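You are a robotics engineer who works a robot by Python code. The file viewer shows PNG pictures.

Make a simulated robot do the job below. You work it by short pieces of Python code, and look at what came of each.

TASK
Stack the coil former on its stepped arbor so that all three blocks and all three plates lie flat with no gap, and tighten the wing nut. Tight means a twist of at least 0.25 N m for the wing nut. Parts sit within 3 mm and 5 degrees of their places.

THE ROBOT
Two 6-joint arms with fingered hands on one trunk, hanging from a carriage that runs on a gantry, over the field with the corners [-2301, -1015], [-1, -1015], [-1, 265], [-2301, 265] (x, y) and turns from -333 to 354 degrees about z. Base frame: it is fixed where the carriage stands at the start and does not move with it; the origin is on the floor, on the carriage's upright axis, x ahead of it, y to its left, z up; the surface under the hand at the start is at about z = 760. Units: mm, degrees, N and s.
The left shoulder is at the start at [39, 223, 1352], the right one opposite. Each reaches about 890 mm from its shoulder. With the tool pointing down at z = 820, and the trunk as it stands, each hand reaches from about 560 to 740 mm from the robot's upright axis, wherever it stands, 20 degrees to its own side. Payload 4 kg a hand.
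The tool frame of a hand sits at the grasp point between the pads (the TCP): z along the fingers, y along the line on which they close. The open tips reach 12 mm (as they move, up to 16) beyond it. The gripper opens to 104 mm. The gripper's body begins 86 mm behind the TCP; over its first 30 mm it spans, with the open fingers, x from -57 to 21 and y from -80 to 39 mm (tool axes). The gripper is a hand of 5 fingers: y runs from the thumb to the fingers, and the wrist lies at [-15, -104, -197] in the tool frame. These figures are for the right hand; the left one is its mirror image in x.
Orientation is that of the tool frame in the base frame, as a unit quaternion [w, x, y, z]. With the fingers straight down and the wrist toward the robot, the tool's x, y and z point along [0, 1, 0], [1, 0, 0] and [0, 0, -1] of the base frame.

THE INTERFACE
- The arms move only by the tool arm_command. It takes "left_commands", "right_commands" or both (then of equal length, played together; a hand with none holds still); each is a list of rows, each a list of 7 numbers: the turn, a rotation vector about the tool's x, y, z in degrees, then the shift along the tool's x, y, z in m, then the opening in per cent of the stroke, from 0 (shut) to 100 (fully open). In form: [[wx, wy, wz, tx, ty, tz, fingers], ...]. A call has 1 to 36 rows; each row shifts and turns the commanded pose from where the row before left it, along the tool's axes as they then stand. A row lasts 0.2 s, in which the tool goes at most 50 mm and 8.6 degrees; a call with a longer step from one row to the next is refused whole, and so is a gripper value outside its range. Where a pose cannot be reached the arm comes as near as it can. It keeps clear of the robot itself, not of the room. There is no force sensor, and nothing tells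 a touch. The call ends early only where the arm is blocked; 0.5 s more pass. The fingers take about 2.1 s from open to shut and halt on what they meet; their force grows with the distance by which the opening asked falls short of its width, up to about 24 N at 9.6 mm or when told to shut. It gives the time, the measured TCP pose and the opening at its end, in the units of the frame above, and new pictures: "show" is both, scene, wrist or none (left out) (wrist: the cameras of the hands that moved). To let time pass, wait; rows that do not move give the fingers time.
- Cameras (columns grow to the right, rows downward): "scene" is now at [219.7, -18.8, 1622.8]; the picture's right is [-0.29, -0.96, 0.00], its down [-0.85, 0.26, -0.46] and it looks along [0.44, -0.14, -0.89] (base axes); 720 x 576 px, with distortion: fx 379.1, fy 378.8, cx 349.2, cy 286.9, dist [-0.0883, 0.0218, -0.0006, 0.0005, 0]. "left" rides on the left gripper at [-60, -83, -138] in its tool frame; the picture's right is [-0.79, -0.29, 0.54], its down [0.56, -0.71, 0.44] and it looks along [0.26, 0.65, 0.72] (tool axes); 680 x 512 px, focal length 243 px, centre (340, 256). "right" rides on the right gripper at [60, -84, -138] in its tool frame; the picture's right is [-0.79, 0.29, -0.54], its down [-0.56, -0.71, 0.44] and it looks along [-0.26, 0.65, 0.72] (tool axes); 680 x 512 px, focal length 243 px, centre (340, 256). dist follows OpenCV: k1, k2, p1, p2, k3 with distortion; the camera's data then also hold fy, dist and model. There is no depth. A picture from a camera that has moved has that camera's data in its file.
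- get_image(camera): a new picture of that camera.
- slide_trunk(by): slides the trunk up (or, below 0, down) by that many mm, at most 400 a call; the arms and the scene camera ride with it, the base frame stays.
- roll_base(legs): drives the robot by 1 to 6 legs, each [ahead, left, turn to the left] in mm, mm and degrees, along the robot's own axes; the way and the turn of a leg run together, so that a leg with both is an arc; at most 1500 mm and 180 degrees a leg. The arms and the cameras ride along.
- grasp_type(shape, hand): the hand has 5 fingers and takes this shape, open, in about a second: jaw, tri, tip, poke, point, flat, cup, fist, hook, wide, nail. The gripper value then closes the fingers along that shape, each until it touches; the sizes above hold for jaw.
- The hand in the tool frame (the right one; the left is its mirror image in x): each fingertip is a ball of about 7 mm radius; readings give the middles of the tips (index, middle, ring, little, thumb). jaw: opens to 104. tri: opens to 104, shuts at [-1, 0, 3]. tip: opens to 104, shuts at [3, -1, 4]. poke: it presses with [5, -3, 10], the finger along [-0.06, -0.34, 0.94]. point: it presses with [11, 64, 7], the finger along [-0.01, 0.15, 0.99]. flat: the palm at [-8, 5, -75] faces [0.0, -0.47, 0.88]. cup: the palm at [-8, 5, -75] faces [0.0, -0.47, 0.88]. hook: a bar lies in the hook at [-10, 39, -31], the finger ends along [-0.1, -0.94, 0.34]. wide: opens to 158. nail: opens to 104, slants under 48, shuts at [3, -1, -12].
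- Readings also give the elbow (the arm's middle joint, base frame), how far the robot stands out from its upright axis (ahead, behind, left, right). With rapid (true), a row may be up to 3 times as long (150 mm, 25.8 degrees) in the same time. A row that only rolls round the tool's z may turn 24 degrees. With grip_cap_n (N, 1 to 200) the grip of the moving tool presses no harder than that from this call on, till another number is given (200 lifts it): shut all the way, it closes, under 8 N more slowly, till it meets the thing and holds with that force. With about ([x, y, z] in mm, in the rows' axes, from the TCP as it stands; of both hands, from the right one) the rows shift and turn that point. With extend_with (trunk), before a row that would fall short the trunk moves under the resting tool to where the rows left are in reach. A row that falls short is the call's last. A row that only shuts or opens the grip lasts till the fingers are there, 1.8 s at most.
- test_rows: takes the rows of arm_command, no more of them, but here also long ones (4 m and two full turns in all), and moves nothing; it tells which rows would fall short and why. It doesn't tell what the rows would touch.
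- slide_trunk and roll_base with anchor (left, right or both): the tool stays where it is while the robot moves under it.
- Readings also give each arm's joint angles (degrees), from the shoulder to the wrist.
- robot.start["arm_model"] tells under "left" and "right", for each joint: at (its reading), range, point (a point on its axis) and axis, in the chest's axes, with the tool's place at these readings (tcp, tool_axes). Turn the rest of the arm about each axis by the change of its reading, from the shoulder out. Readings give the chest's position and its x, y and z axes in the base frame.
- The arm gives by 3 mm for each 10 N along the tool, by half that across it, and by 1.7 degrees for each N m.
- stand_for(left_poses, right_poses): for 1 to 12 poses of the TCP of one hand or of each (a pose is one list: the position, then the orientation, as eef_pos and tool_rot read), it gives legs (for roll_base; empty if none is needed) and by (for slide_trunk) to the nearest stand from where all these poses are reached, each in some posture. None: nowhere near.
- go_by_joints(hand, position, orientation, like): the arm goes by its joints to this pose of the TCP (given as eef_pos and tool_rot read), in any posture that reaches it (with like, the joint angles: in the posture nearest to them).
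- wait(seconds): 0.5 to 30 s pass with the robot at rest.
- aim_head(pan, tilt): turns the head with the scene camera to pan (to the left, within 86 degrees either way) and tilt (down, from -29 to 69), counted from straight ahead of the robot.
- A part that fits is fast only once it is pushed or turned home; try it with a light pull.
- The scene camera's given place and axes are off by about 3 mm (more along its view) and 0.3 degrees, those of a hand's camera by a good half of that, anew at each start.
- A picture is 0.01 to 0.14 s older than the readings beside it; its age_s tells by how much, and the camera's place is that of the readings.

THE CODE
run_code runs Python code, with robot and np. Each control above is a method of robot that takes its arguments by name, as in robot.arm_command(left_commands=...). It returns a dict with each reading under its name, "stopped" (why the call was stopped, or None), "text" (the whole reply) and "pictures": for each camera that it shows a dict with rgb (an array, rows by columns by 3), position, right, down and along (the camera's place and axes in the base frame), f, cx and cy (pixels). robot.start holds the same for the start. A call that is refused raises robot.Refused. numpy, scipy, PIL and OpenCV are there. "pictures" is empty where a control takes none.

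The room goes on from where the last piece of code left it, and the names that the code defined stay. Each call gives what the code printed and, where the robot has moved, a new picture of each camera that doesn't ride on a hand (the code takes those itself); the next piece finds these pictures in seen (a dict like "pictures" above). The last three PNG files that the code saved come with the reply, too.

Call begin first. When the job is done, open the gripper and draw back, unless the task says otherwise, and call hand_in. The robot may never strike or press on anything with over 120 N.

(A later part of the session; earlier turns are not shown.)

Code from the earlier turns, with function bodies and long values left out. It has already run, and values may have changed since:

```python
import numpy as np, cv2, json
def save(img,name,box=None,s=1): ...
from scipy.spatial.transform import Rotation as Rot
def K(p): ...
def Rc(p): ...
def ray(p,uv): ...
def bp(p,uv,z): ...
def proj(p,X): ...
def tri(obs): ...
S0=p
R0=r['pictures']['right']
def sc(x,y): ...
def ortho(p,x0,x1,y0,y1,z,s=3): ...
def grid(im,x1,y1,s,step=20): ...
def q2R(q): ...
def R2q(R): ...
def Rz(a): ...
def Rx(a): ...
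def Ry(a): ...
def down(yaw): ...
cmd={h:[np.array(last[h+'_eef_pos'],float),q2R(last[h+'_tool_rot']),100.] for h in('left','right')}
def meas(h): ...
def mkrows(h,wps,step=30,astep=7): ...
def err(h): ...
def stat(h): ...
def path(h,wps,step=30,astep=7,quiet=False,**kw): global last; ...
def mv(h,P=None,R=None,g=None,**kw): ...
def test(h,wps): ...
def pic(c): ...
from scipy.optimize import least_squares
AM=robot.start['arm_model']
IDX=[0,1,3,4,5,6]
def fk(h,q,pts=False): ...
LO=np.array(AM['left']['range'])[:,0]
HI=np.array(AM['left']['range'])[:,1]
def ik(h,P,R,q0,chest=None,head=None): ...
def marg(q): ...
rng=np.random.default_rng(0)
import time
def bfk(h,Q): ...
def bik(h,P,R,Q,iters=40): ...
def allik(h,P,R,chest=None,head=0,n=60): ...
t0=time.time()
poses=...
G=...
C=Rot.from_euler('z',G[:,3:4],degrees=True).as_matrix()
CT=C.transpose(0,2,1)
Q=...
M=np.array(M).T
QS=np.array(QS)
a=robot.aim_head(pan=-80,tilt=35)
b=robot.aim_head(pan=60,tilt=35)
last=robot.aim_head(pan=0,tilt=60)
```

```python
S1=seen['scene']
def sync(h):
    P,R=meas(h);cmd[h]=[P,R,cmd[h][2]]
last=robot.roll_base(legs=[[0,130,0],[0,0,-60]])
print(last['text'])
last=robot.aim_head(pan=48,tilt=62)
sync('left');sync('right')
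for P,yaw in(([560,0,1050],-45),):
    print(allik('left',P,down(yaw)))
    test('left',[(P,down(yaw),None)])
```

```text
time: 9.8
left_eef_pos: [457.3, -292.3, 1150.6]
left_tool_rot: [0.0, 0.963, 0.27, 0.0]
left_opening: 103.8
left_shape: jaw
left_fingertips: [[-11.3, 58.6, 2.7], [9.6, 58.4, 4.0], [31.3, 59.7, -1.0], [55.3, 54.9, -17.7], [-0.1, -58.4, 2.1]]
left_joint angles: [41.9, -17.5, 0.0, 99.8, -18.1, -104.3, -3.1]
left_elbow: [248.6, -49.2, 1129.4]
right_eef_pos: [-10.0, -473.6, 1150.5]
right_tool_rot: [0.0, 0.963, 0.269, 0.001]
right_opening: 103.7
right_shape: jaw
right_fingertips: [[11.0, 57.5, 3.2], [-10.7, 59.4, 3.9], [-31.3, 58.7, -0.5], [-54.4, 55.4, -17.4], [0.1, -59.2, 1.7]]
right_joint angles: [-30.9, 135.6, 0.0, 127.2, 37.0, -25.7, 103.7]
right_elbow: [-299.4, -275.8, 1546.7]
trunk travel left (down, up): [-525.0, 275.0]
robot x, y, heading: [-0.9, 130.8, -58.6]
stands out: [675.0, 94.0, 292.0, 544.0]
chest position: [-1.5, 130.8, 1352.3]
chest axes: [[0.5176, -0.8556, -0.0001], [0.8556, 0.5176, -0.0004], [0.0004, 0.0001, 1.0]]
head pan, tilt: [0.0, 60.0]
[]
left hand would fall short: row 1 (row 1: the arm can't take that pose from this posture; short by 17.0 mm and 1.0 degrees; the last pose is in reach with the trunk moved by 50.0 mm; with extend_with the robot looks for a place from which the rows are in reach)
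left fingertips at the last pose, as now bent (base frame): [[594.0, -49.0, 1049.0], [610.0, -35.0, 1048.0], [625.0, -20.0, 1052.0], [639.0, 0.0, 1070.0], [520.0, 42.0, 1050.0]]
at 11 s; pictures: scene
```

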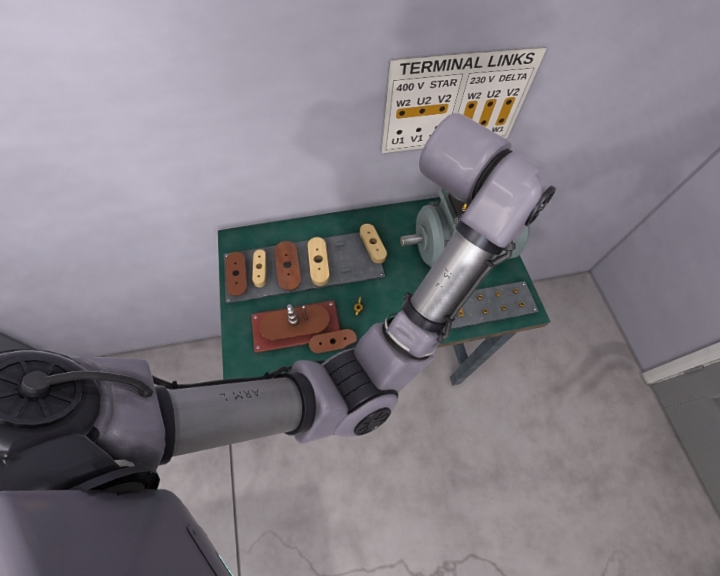

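```python
S2=seen['scene']
def sim(h,wps,n=6,show=True,q0=None,start=None):
    ch=np.array(last['chest position']);C=Rz(last['robot x, y, heading'][2])
    q=np.array(last[h+'_joint angles'] if q0 is None else q0,float)[None];P,R=(cmd[h][:2] if start is None else start)
    for P1,R1,_ in wps:
        P1=P if P1 is None else np.array(P1,float);R1=R if R1 is None else R1
        rv=Rot.from_matrix(R.T@R1).as_rotvec();mm=999;oo=True
        for s in np.arange(1,n+1)/n:
            q,ok,m=bik(h,(C.T@(P+(P1-P)*s-ch))[None],(C.T@R@Rot.from_rotvec(rv*s).as_matrix())[None],q,15);mm=min(mm,m[0]);oo&=ok[0]
        print(P1,q[0].round(),'ok',oo,'marg',round(mm),'elbow',(C@fk(h,q[0],1)[2][3]+ch).round());P,R=P1,R1
w=[([560,-150,1050],down(-70),None),([640,0,950],down(-90),None),([680,40,880],down(-90),None)]
sim('left',w+[([560,60,930],down(-45),None),([511,44,930],down(0),None)]);test('left',w)
```

```text
[ 560. -150. 1050.] [ 20.  20.   0. 115.  26. -96.   0.] ok True marg 10 elbow [ 383.  158. 1058.]
[640.   0. 950.] [ -9.  62.   0. 104.  75. -53. -24.] ok True marg 26 elbow [ 472.  367. 1188.]
[680.  40. 880.] [ -5.  56.   0.  87.  80. -54. -43.] ok True marg 42 elbow [ 459.  350. 1156.]
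[560.  60. 930.] [-45.  69.   0. 125.   8. -46.  74.] ok True marg 19 elbow [ 451.  436. 1244.]
[511.  44. 930.] [-15.  10.   0. 126. -22. -92.  59.] ok True marg 15 elbow [ 232.  296. 1018.]
every row is in reach
left fingertips at the last pose, as now bent (base frame): [[671.0, -18.0, 879.0], [692.0, -19.0, 878.0], [713.0, -19.0, 882.0], [737.0, -15.0, 900.0], [682.0, 99.0, 880.0]]
at 11 s; pictures: scene
```

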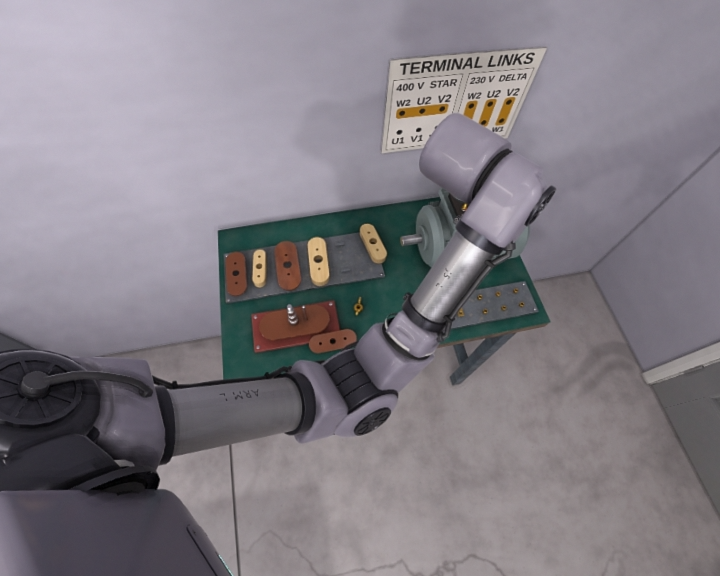

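```python
V=[]
path('left',w[:2]);V.append(pic('left'))
path('left',w[2:]);V.append(pic('left'))
save(V[0]['rgb'],'a.png',s=1.6);save(V[1]['rgb'],'b.png',s=1.6)
print(last['chest position'])
```

```text
left t 14.7 pos [642.5   0.1 952.4] err [2.5 0.1 2.4] rot [ 0.11 -0.23 -0.  ] open 103.8 J [-9.5, 63.4, 0.0, 104.2, 75.7, -52.3, -23.6]
left t 15.7 pos [682.9  39.1 882.6] err [ 2.9 -0.9  2.6] rot [ 0.   -0.11 -0.  ] open 103.8 J [-5.4, 56.3, 0.0, 87.1, 80.9, -53.4, -43.1]
[-1.0, 130.9, 1352.3]
at 16 s; pictures: scene, a.png, b.png
```

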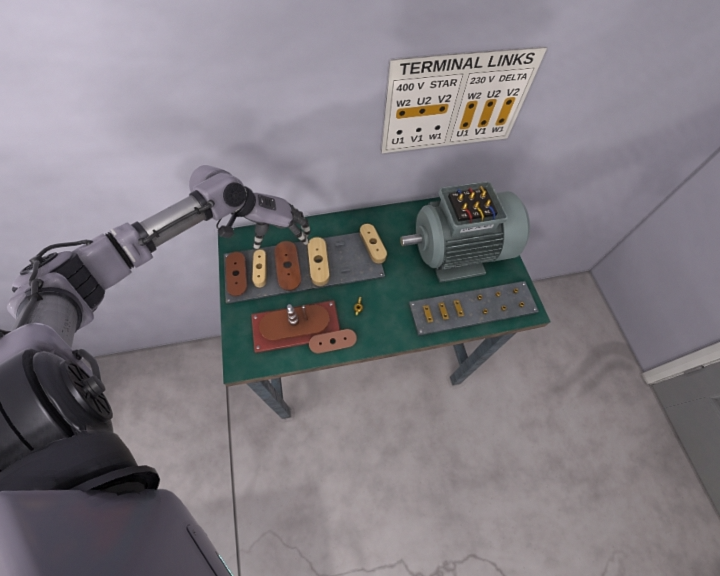

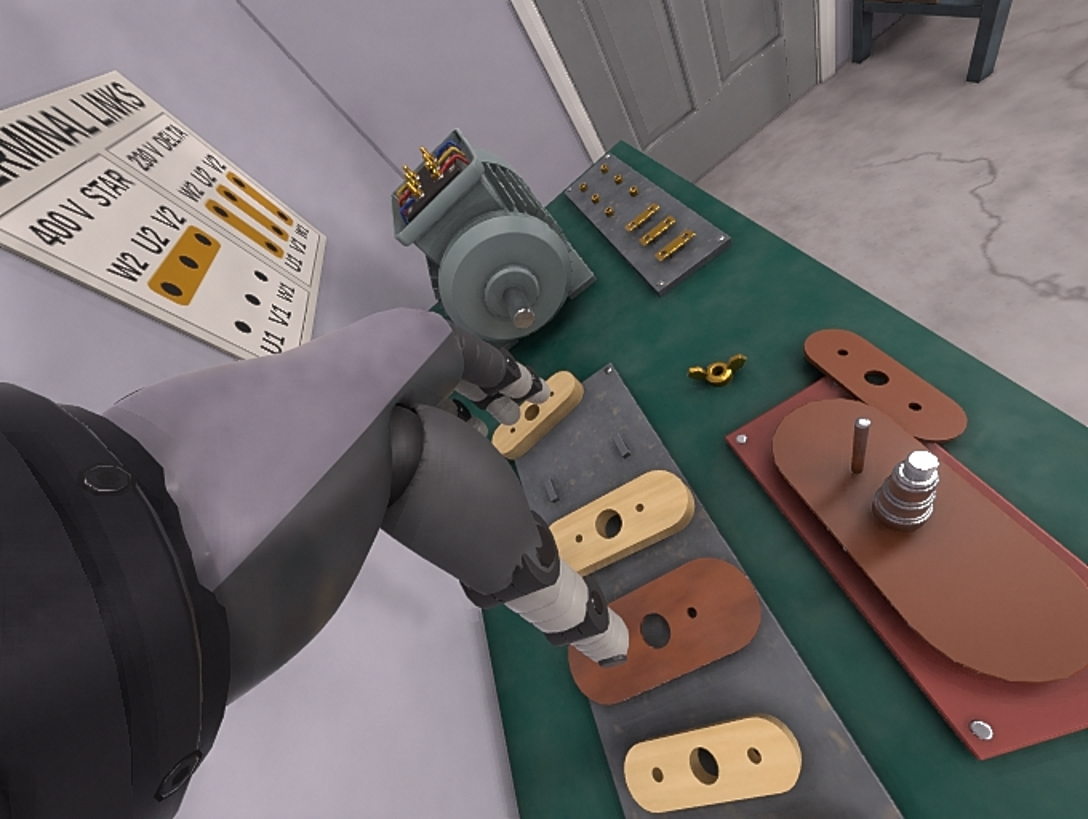

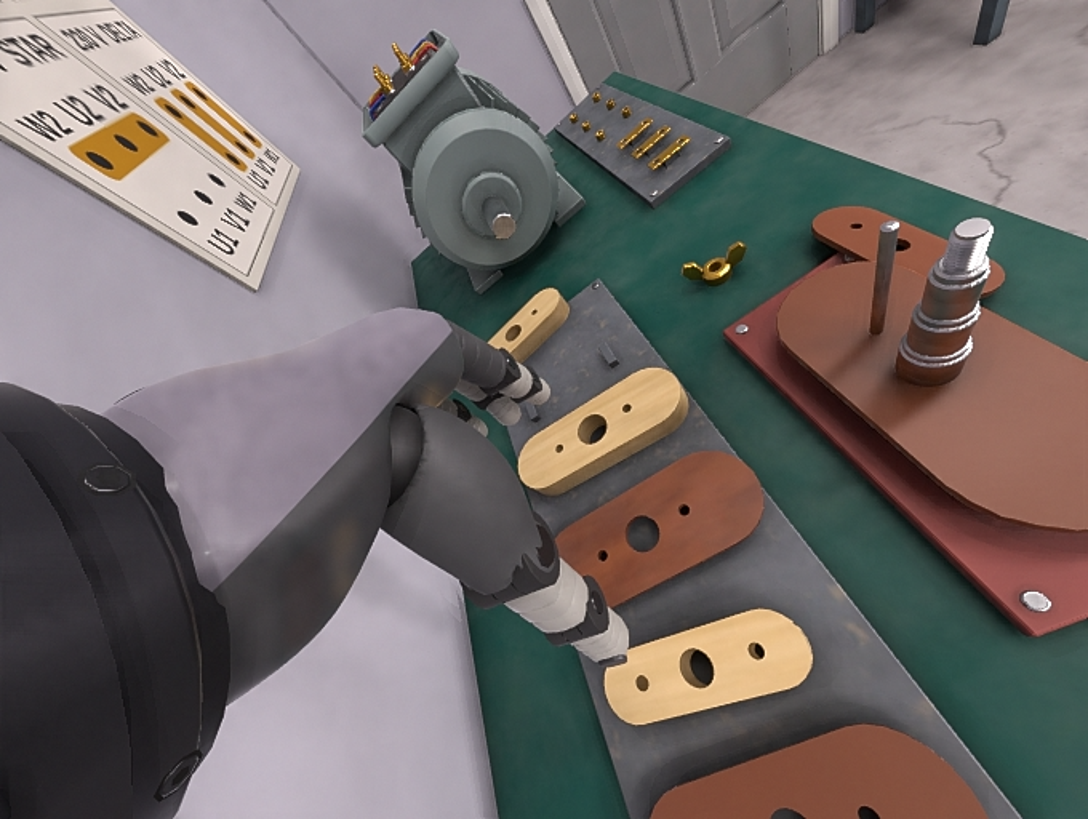

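```python
sync('left')
ws=[([650,-110,880],down(-90),None),([600,-60,910],down(-70),None),([600,20,915],down(-55),None),([560,44,915],down(-20),None),([530,44,915],down(0),None),([500,-20,915],down(-10),None)]
sim('left',ws);test('left',ws)
```

```text
[ 650. -110.  880.] [ 18.  30.   0.  80.  52. -69. -39.] ok True marg 46 elbow [ 421.  203. 1079.]
[600. -60. 910.] [ -2.  35.   0. 107.  37. -65.  -2.] ok True marg 37 elbow [ 390.  300. 1071.]
[600.  20. 915.] [-22.  51.   0. 116.  29. -51.  31.] ok True marg 28 elbow [ 412.  399. 1143.]
[560.  44. 915.] [-21.  31.   0. 123.  -1. -76.  57.] ok True marg 21 elbow [ 321.  371. 1066.]
[530.  44. 915.] [-15.  14.   0. 122. -19. -89.  62.] ok True marg 21 elbow [ 252.  306. 1022.]
[500. -20. 915.] [ -9.   0.   0. 119. -27. -84.  45.] ok True marg 23 elbow [ 202.  233. 1008.]
every row is in reach
left fingertips at the last pose, as now bent (base frame): [[554.0, -40.0, 911.0], [559.0, -19.0, 910.0], [562.0, 1.0, 914.0], [563.0, 26.0, 932.0], [441.0, -8.0, 912.0]]
at 16 s; pictures: scene
```

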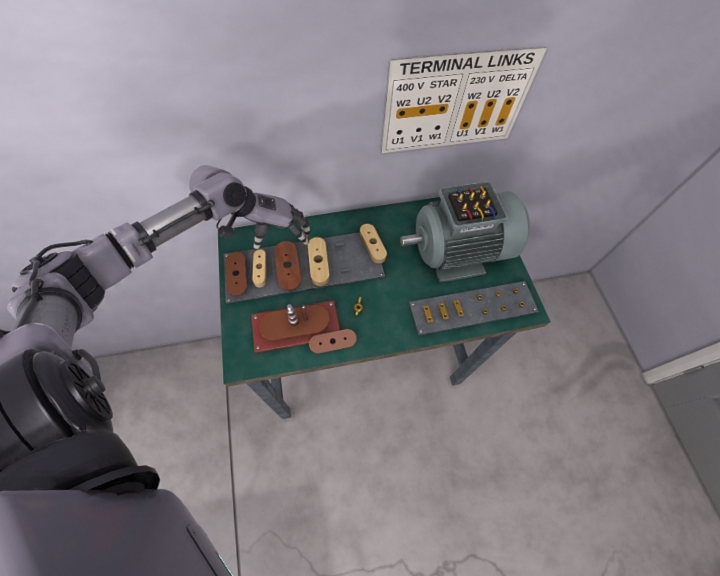

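```python
for k in ws:
    path('left',[k]);V.append(pic('left'))
def tile(ims,cols=2):
    ims=list(ims)
    while len(ims)%cols: ims.append(np.zeros_like(ims[0]))
    return np.vstack([np.hstack(ims[i:i+cols]) for i in range(0,len(ims),cols)])
save(tile([v['rgb'] for v in V[2:6]]),'a.png')
save(V[6]['rgb'],'b.png',s=1.6);save(V[7]['rgb'],'c.png',s=1.6)
for v in V:
    P,R=v['tool'];print(R.T@(v['position']-P),np.degrees(Rot.from_matrix(R.T@Rc(v)).as_rotvec()),v['f'],v['age_s'])
```

```text
left t 17.3 pos [ 649.3 -109.9  880.1] err [-0.7  0.1  0.1] rot [ 0.23 -0.11 -0.  ] open 103.8 J [16.9, 30.9, 0.0, 81.0, 51.7, -69.2, -38.3]
left t 18.4 pos [598.7 -57.9 910.8] err [-1.3  2.1  0.8] rot [ 0.25 -0.07 -0.19] open 103.8 J [-3.0, 36.2, 0.0, 107.4, 37.6, -64.0, -1.1]
left t 19.7 pos [596.7  20.7 916. ] err [-3.3  0.7  1. ] rot [ 0.18 -0.18  0.02] open 103.8 J [-24.0, 52.6, 0.0, 116.7, 27.8, -50.8, 32.5]
left t 21.2 pos [557.8  46.2 915. ] err [-2.2  2.2  0. ] rot [ 0.23 -0.12  0.05] open 103.8 J [-21.9, 31.7, 0.0, 123.3, -1.6, -76.3, 57.6]
left t 22.3 pos [529.7  43.8 915. ] err [-0.3 -0.2  0. ] rot [-0.16 -0.16 -0.16] open 103.8 J [-15.8, 14.5, 0.0, 122.5, -19.3, -89.1, 62.4]
left t 23.3 pos [500.2 -19.7 914.2] err [ 0.2  0.3 -0.8] rot [ 0.38 -0.28 -0.14] open 103.8 J [-8.9, 0.6, 0.0, 118.9, -26.9, -84.3, 45.2]
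[ -60.45  -84.28 -138.47] [ -35.16  -47.4  -140.74] 243.2 0.035
[ -60.73  -83.6  -137.12] [ -35.18  -47.35 -140.77] 243.2 0.034
[ -59.82  -84.95 -138.58] [ -35.28  -47.55 -140.7 ] 243.2 0.033
[ -59.48  -83.7  -137.66] [ -35.07  -47.7  -140.6 ] 243.2 0.015
[ -59.34  -83.75 -137.9 ] [ -34.94  -47.52 -140.72] 243.2 0.014
[ -60.34  -81.94 -136.62] [ -35.11  -47.55 -140.75] 243.2 0.029
[ -59.73  -83.24 -139.27] [ -35.26  -47.57 -140.92] 243.2 0.028
[ -58.87  -83.88 -138.44] [ -35.    -47.55 -140.84] 243.2 0.027
at 23 s; pictures: scene, a.png, b.png, c.png
```

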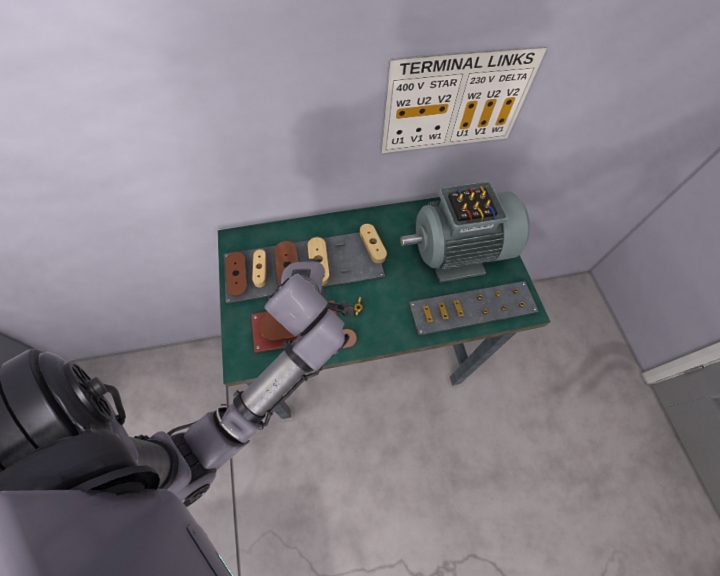

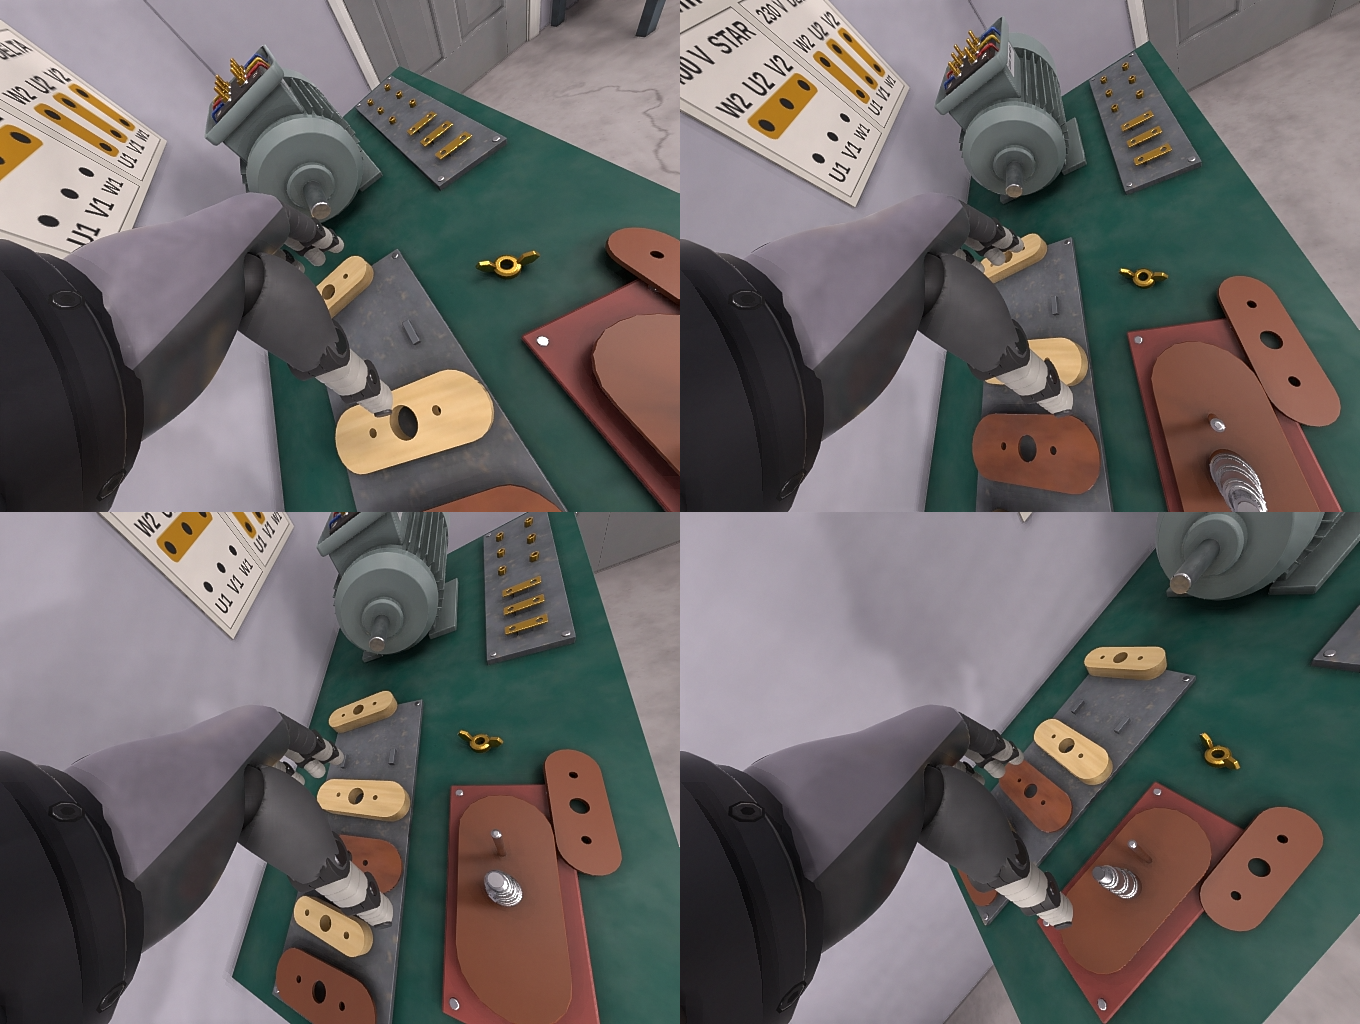

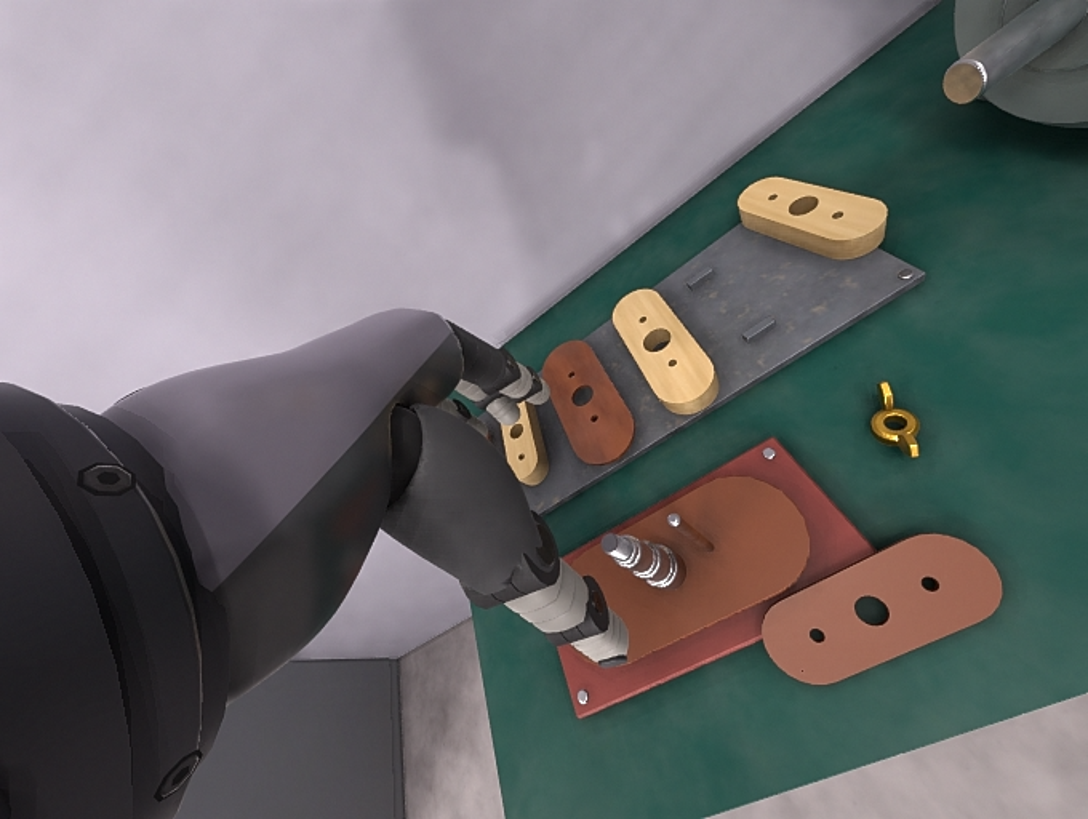

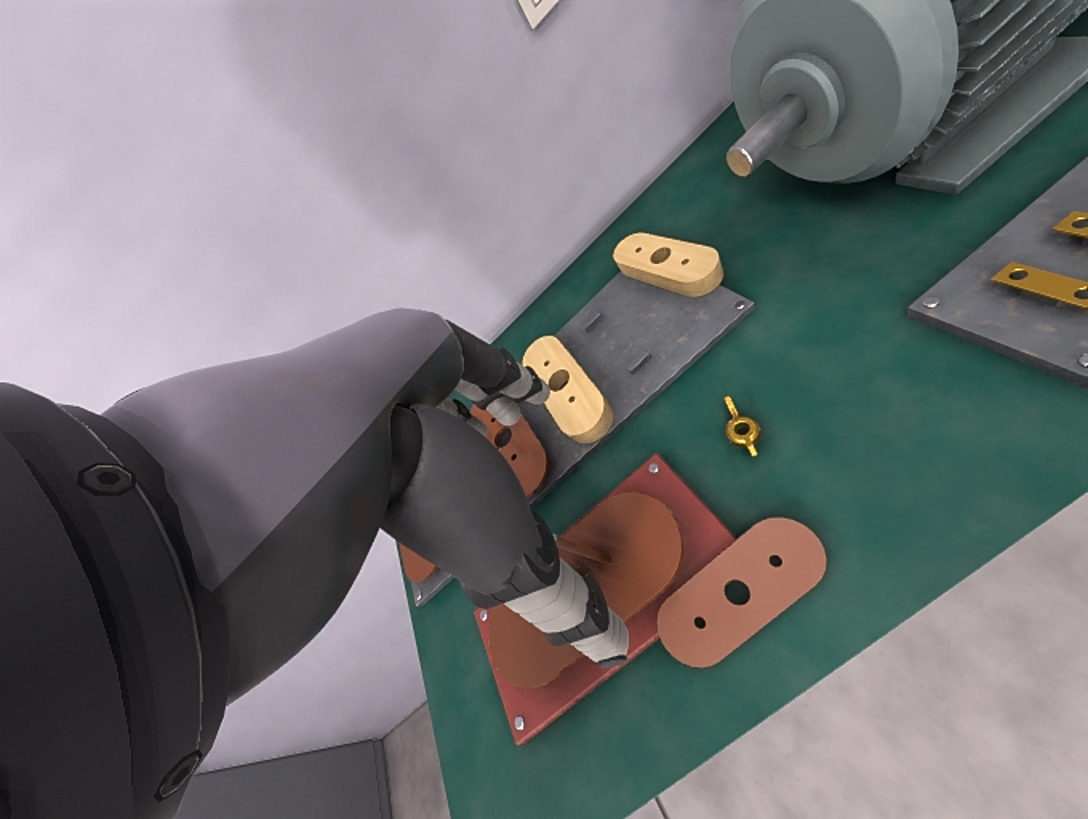

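```python
from scipy.ndimage import map_coordinates, gaussian_filter
for i in range(2):
    last=robot.wait(seconds=0.5);v=pic('left');print(last['left_eef_pos'],last['left_tool_rot'],v['position'],v['right']*1000)
def circ(c,r,n,sign=1):
    a=np.arange(n)*2*np.pi/n;N=np.c_[np.cos(a),np.sin(a),0*a]
    return np.array([c[0],c[1],0])+r*N,sign*N      # normal points out of the material
def stadium(L,W,ns=14,na=14):
    s=(L-W)/2;t=np.linspace(-1,1,ns)*s;a=(np.arange(na)+.5)/na*np.pi-np.pi/2
    P=[np.c_[t,0*t+W/2],np.c_[t,0*t-W/2],np.c_[s+W/2*np.cos(a),W/2*np.sin(a)],np.c_[-s-W/2*np.cos(a),W/2*np.sin(a)]]
    N=[np.c_[0*t,0*t+1],np.c_[0*t,0*t-1],np.c_[np.cos(a),np.sin(a)],np.c_[-np.cos(a),np.sin(a)]]
    P=np.vstack(P);N=np.vstack(N);return np.c_[P,0*P[:,0]],np.c_[N,0*P[:,0]]
def model(d):
    L,W,D,dd,e=d[:5]
    parts=[stadium(L,W)]
    if D>0: parts+=[circ((0,0),D/2,24,-1),circ((e,0),dd/2,12,-1),circ((-e,0),dd/2,12,-1)]
    return np.vstack([a for a,b in parts]),np.vstack([b for a,b in parts])
def pR(x): return Rot.from_euler('ZYX',[x[3],x[4],x[5]],degrees=True).as_matrix()
def world(x,d):
    P,N=model(d);R=pR(x);return P@R.T+x[:3],N@R.T
def fproj(p,X,R=None,o=None):
    R=Rc(p) if R is None else R;o=p['position'] if o is None else o
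    c=(X-o)@R;x=c[:,0]/c[:,2];y=c[:,1]/c[:,2]
    if p.get('dist') is not None:
        k1,k2,p1,p2,k3=p['dist'];r2=x*x+y*y;f=1+k1*r2+k2*r2*r2
        x,y=x*f+2*p1*x*y+p2*(r2+2*x*x),y*f+p1*(r2+2*y*y)+2*p2*x*y
    return np.c_[p['f']*x+p['cx'],p.get('fy',p['f'])*y+p['cy']]
def samp(im,uv): return np.stack([map_coordinates(im[...,c],[uv[...,1],uv[...,0]],order=1,mode='constant') for c in range(3)],-1)
def iscol(c,kind):
    r,g,b=c[...,0],c[...,1]+1e-3,c[...,2]+1e-3
    if kind=='b': return (r>150)&(r/b>1.3)&(r/g<1.4)
    return (r>60)&(r/g>1.33)&(r/b>1.4)
def edges(p,X,N,kind,rad=3,R=None,o=None,minc=14):
    if 'fl' not in p: p['fl']=gaussian_filter(p['rgb'].astype(float),(0.5,0.5,0))
    im=p['fl'];u=fproj(p,X,R,o);T=np.cross(N,np.cross(N[0],N[len(N)//3]) if False else np.array([0,0,1.]))
    t=fproj(p,X+0.1*T,R,o)-u;n=np.c_[t[:,1],-t[:,0]];n/=np.linalg.norm(n,axis=1)[:,None]+1e-9
    n*=np.sign((n*(fproj(p,X+0.1*N,R,o)-u)).sum(1))[:,None]
    s=np.arange(-rad-0.5,rad+.51,.25);pr=samp(im,u[:,None]+s[None,:,None]*n[:,None])
    g=np.linalg.norm(pr[:,4:]-pr[:,:-4],axis=2);sm=s[2:-2]
    okc=iscol(samp(im,u[:,None]+(sm[None,:,None]-1.8)*n[:,None]),kind)
    gw=g*np.exp(-(sm/(1.3*rad))**2)*okc
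    k=np.clip(gw.argmax(1),1,len(sm)-2);i=np.arange(len(u))
    for _ in range(3):
        k=np.clip(k+(g[i,np.minimum(k+1,len(sm)-1)]>g[i,k])*1-(g[i,k-1]>g[i,k])*1,1,len(sm)-2)
    a,b,c=g[i,k-1],g[i,k],g[i,k+1];off=sm[k]+.25*np.clip(.5*(a-c)/(a-2*b+c-1e-9),-1,1)
    H,W=im.shape[:2]
    ok=(gw.max(1)>minc*.6)&(b>minc)&(b>=a)&(b>=c)&(u[:,0]>5)&(u[:,0]<W-6)&(u[:,1]>5)&(u[:,1]<H-6)
    return ok,u+off[:,None]*n,n
PX={'plM':[684.3,179.5,770,0,0,0],'bS':[688,115.6,780.6,-6,0,0],'plL':[684,42,771,0,0,0],'bL':[679,-39.6,782,-3.5,0,0],'bM':[709,-195,780,10,0,0],'plS':[454,-40,766,91,0,0],'fl':[511,44,797,90,0,0]}
PD={'plM':[135,52,17,6,30],'bS':[104,33,16,6,30],'plL':[153,60,22,6,30],'bL':[140,48,23,6,30],'bM':[122,41,19,6,30],'plS':[114,46,13,6,30],'fl':[168,70,0,0,0]}
PX={k:np.array(v,float) for k,v in PX.items()};PD={k:np.array(v,float) for k,v in PD.items()}
def overlay(p,items,s=2,box=None,pts=None):
    im=cv2.resize(p['rgb'],None,fx=s,fy=s,interpolation=cv2.INTER_CUBIC)
    for X in items:
        for u in fproj(p,np.atleast_2d(X)):
            if np.abs(u).max()<3000: cv2.circle(im,tuple(int(round(a)) for a in (u+.5)*s-.5),1,(0,255,255),-1)
    if box: im=im[int(box[1]*s):int(box[3]*s),int(box[0]*s):int(box[2]*s)]
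    return im
save(tile([overlay(V[i],[world(PX[k],PD[k])[0] for k in PX],2,(300,100,680,512)) for i in(1,3,4,6)]),'a.png')
```

```text
[500.1, -19.4, 914.1] [0.0, 0.767, 0.642, 0.003] [ 406.6  -63.3 1051.9] [-419.7 -724.3 -547. ]
[500.0, -19.6, 914.0] [-0.001, 0.767, 0.642, 0.003] [ 406.5  -63.5 1051.9] [-419.7 -724.5 -546.8]
at 24 s; pictures: scene, a.png
```

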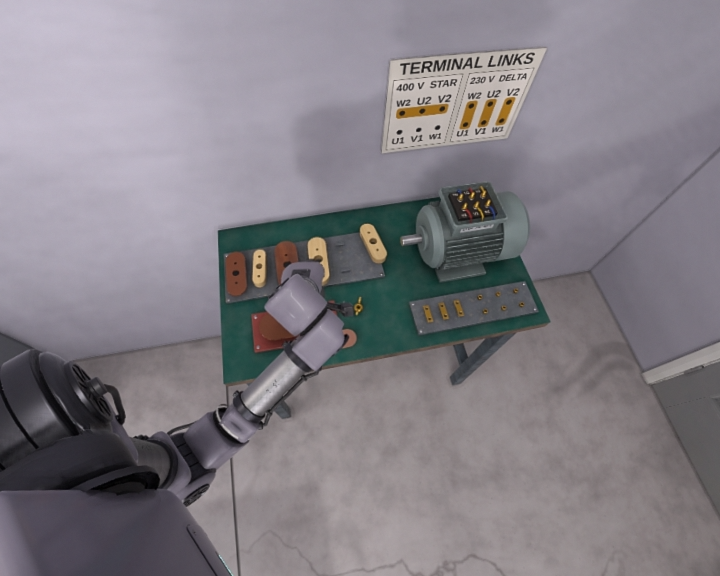

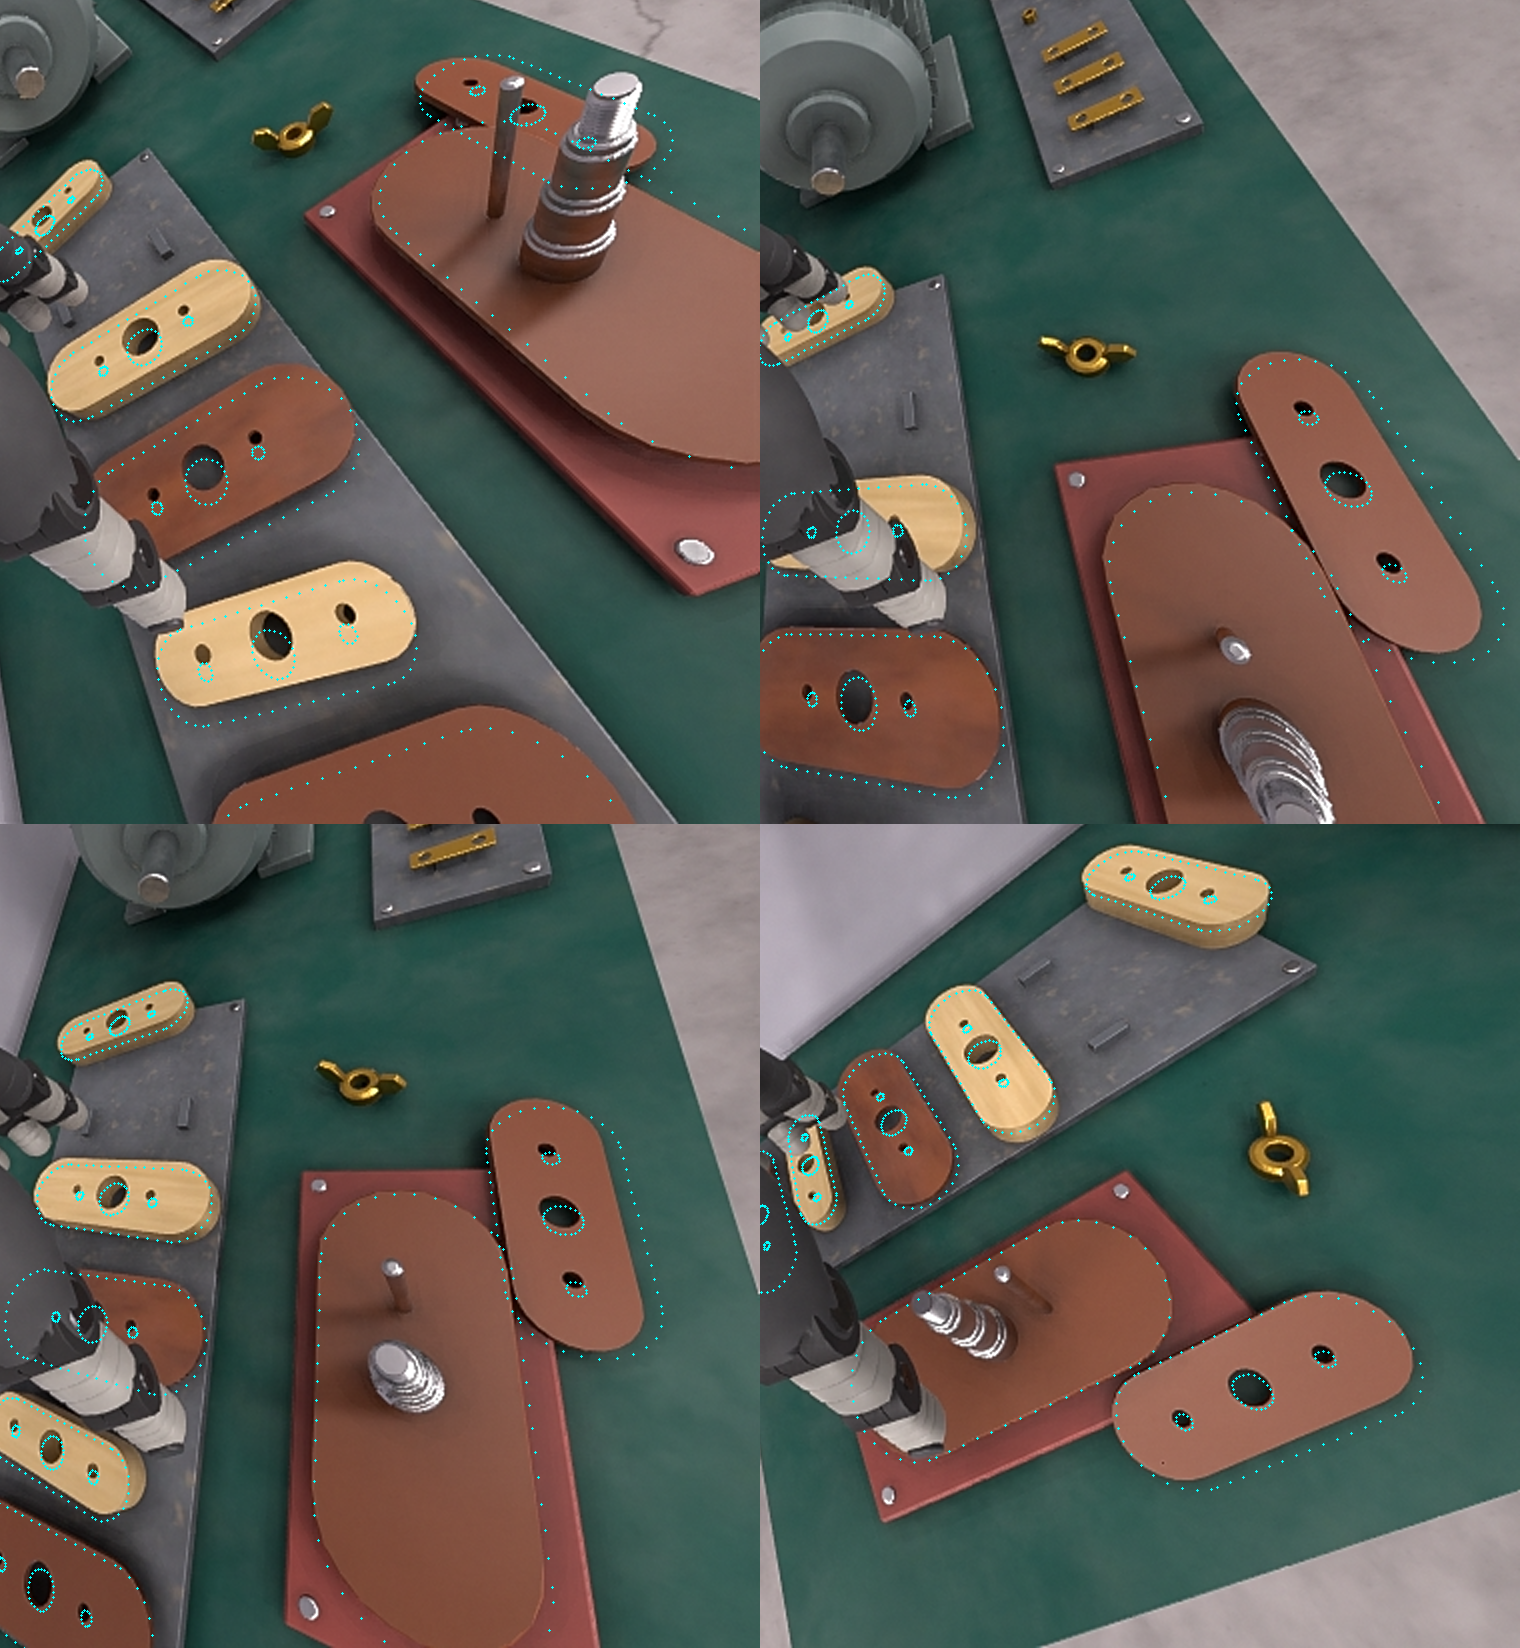

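```python
def s16(d): return {k:((u+.5)/1.6-.5,(v+.5)/1.6-.5) for k,(u,v) in d.items()}
OB=[s16({'bL':(609,523),'bL-':(640,508),'bL+':(579,539),'plL':(654,630),'plL-':(692,612),'bS':(704,765),'bS-':(754,755),'bS+':(657,775),'plS':(876,378),'plS-':(843,352),'plS+':(915,406),'pin':(863,423),'arb':(922,461),'A':(741,439),'B':(981,730),'T':(609,370),'bM':(532,411)}),
s16({'bL':(592,429),'bL-':(627,408),'bL+':(559,448),'plL':(642,533),'plL-':(684,510),'plL+':(603,555),'bS':(697,667),'bS-':(756,651),'bS+':(642,683),'bM':(514,332),'bM-':(535,312),'plS-':(856,226),'pin':(889,227),'arb':(973,229),'A':(741,329),'B':(1036,601),'T':(596,285)}),
{'bL':(404,423),'bL-':(436,410),'bL+':(373,433),'plS-':(657,254),'A':(542,341),'T':(396,255),'bM-':(345,275)},
{'plL':(347,448),'plL-':(373,450),'plL+':(324,446),'plS':(591,340),'plS-':(572,304),'plS+':(614,381),'A':(458,340),'pin':(538,425),'T':(387,242)},
{'bL':(356,284),'bL-':(375,285),'bL+':(338,282),'bS':(325,413),'bS-':(346,423),'bS+':(307,402),'plM':(319,480),'plS':(579,294),'plS-':(573,263),'plS+':(586,328),'A':(459,281),'B':(454,492),'pin':(497,322),'arb':(496,368),'bM':(358,197)},
{'bL':(386,233),'plL':(350,279),'plS':(579,355),'plS-':(602,327),'plS+':(556,384),'A':(479,280),'C':(422,492),'pin':(452,332),'arb':(421,361),'bM':(440,146),'T':(508,167)},
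s16({'bL':(656,340),'plL':(582,395),'bM':(803,205),'bM+':(772,197),'bM-':(838,215),'plS':(871,610),'plS-':(930,584),'plS+':(817,635),'A':(768,453),'C':(583,696),'pin':(674,519),'arb':(610,542),'T':(906,274)}),
s16({'bM':(660,255),'bL':(559,380),'plS':(737,592),'plS-':(776,561),'plS+':(700,622),'A':(654,467),'B':(484,615),'C':(519,722),'T':(740,304)})]
names=sorted({k for o in OB for k in o if sum(k in oo for oo in OB)>1})
X0=np.array([tri([(V[i],o[k]) for i,o in enumerate(OB) if k in o])[0] for k in names])
def campose(v,m,d):
    R=Rc(v);o=v['position']+R@m[:3];R=R@Rot.from_rotvec(np.radians(m[3:6])).as_matrix()
    return Rot.from_rotvec(np.radians(d[3:])).as_matrix()@R,o+d[:3]
def res(x):
    m=x[:6];D=x[6:54].reshape(8,6);X=x[54:].reshape(-1,3);r=[m/np.r_[[1.8]*3,[.18]*3],(D/np.r_[[.5]*3,[.12]*3]).ravel()]
    for i,o in enumerate(OB):
        ks=[k for k in o if k in names];R,c=campose(V[i],m,D[i])
        r.append((fproj(V[i],X[[names.index(k) for k in ks]],R,c)-np.array([o[k] for k in ks])).ravel()/.5)
    return np.concatenate(r)
s=least_squares(res,np.r_[np.zeros(54),X0.ravel()],loss='soft_l1')
print(s.x[:6]);print(s.x[6:54].reshape(8,6));print(np.std(s.fun[54:])*.5)
PT=dict(zip(names,s.x[54:].reshape(-1,3)))
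for k,a in zip(names,X0):print(k,PT[k],a)
```

```text
[ 0.37  0.45 -0.57  0.02  0.31 -0.  ]
[[-0.01 -0.35 -0.41 -0.04 -0.03  0.02]
 [ 0.07  0.54  0.29 -0.03 -0.03 -0.03]
 [-0.15 -0.04 -0.03  0.02  0.04 -0.03]
 [ 0.01  0.04 -0.03  0.07  0.02  0.12]
 [ 0.1  -0.07  0.27  0.02  0.03 -0.02]
 [-0.07  0.35  1.71 -0.04 -0.01  0.02]
 [-0.38 -0.13 -0.93 -0.04  0.11 -0.03]
 [ 0.48 -0.2  -0.16 -0.01 -0.07 -0.05]]
0.36477325649616377
A [550.43 -53.61 769.93] [551.92 -53.4  771.95]
B [550.01 135.02 769.54] [550.95 133.94 771.94]
C [470.76 133.89 771.42] [471.87 134.2  773.8 ]
T [ 610.46 -196.36  769.52] [ 611.96 -194.97  771.58]
arb [510.37  40.7  877.28] [511.73  40.28 878.53]
bL [675.05 -41.27 788.  ] [675.51 -40.59 790.68]
bL+ [705.01 -43.55 787.73] [706.22 -44.01 789.5 ]
bL- [646.1  -40.28 786.76] [647.42 -40.97 788.2 ]
bM [ 702.36 -192.97  789.48] [ 702.63 -190.18  792.46]
bM- [ 674.2  -199.69  787.48] [ 675.01 -197.09  791.33]
bS [681.94 111.87 788.5 ] [681.6  111.09 792.58]
bS+ [712.32 108.89 787.25] [711.82 108.19 790.85]
bS- [653.56 115.03 786.27] [653.84 113.76 789.91]
pin [510.4   11.06 862.84] [511.93  10.9  864.5 ]
plL [678.94  39.58 779.56] [678.83  39.72 783.59]
plL+ [708.35  39.41 778.81] [709.27  38.14 780.41]
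plL- [649.43  39.4  778.3 ] [650.55  38.24 779.87]
plS [453.2  -41.42 770.32] [455.33 -40.88 772.67]
plS+ [452.45 -11.83 770.28] [454.5  -11.52 772.94]
plS- [453.59 -71.22 770.75] [455.86 -71.08 772.33]
at 24 s; pictures: none, as the robot has not moved
```

```python
from scipy.sparse import lil_matrix
for k in('bL','bM','bS','plL','plS'):PX[k][:3]=PT[k]
PX['plM'][:3]=[679,177,779];PX['fl'][:3]=[510.3,41,797];PX['plS'][4:]=[0,-9]
MT=s.x[:6].copy();DV=s.x[6:54].reshape(8,6).copy()
keys=list(PX)
def bigfit(VV,DV,rad,keys=keys):
    global MT
    E=[]
    for i,v in enumerate(VV):
        R,c=campose(v,MT,DV[i])
        for k in keys:
            X,N=world(PX[k],PD[k]);ok,u,n=edges(v,X,N,k[0],rad,R,c)
            if ok.sum()>12:E.append((i,k,ok,u[ok],n[ok]))
    nv=len(VV);o=6+6*nv
    x0=np.r_[MT,DV.ravel(),np.concatenate([np.r_[PX[k],PD[k]] for k in keys])]
    def f(x):
        D=x[6:o].reshape(nv,6);A=x[o:].reshape(-1,11);cp=[campose(v,x[:6],D[i]) for i,v in enumerate(VV)]
        W={k:world(A[j,:6],A[j,6:]*([1,1,0,0,0] if k=='fl' else 1))[0] for j,k in enumerate(keys)}
        r=[x[:6]/np.r_[[1.8]*3,[.18]*3],(D/np.r_[[.5]*3,[.12]*3]).ravel(),(x[o:]-x0[o:])/20]
        for i,k,ok,u,n in E:
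            e=((fproj(VV[i],W[k][ok],*cp[i])-u)*n).sum(1)/.5;r.append(np.sign(e)*np.sqrt(np.log1p(e*e)))
        return np.concatenate(r)
    s=least_squares(f,x0,max_nfev=6)
    MT=s.x[:6];A=s.x[o:].reshape(-1,11)
    for j,k in enumerate(keys):PX[k]=A[j,:6].copy();PD[k]=A[j,6:].copy()*([1,1,0,0,0] if k=='fl' else 1)
    print(rad,len(s.fun),np.median(np.abs(s.fun))*.5)
    return s.x[6:o].reshape(nv,6)
t0=time.time()
for rad in(4,3,2,1.5): DV=bigfit(V,DV,rad)
print(time.time()-t0,MT);print(DV)
for k in keys:print(k,PX[k],PD[k])
def corr(v,d=np.zeros(6)):
    R,c=campose(v,MT,d);w=dict(v);w.update(position=c,right=R[:,0],down=R[:,1],along=R[:,2]);return w
VC=[corr(v,d) for v,d in zip(V,DV)]
save(tile([overlay(VC[i],[world(PX[k],PD[k])[0] for k in PX],2,(300,100,680,512)) for i in(1,3,4,6)]),'a.png')
```

```text
4 3490 0.14956251463700923
3 3686 0.14308132590810263
2 3649 0.14302441646133107
1.5 3636 0.14396415805175228
48.211037158966064 [ 0.5   0.04 -0.43 -0.08  0.34  0.03]
[[ 0.06 -0.64 -0.69 -0.02 -0.03 -0.05]
 [ 0.13  0.55  0.38 -0.03 -0.06 -0.07]
 [-0.27 -0.11  0.04  0.04  0.01  0.03]
 [ 0.06  0.13 -0.19  0.07  0.03  0.17]
 [-0.04  0.17  0.18  0.04  0.01  0.  ]
 [-0.33  0.47  1.46 -0.06 -0.01 -0.01]
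 [-0.2   0.05 -1.08 -0.11  0.1  -0.05]
 [ 0.6  -0.62 -0.09 -0.02 -0.06 -0.08]]
plM [678.94 174.45 778.9   -0.29  -0.72   0.75] [130.95  50.68  18.08   6.71  29.51]
bS [683.09 111.88 786.73  -6.26  -0.02   0.59] [103.33  31.93  16.26   6.72  29.77]
plL [679.15  39.53 778.99  -0.05  -0.13  -0.2 ] [149.54  58.7   22.15   6.48  29.81]
bL [675.64 -41.9  787.17  -3.42  -0.12  -0.09] [138.64  47.83  24.02   6.54  29.67]
bM [ 703.7  -194.11  787.67   10.18   -0.2    -0.23] [120.82  39.79  19.87   6.37  29.62]
plS [452.99 -41.6  770.2   91.17   0.42 -19.9 ] [114.01  42.8   14.33   6.68  29.78]
fl [510.24  40.74 790.19  89.94   0.21  -0.18] [167.64  71.47   0.     0.     0.  ]
at 24 s; pictures: a.png
```

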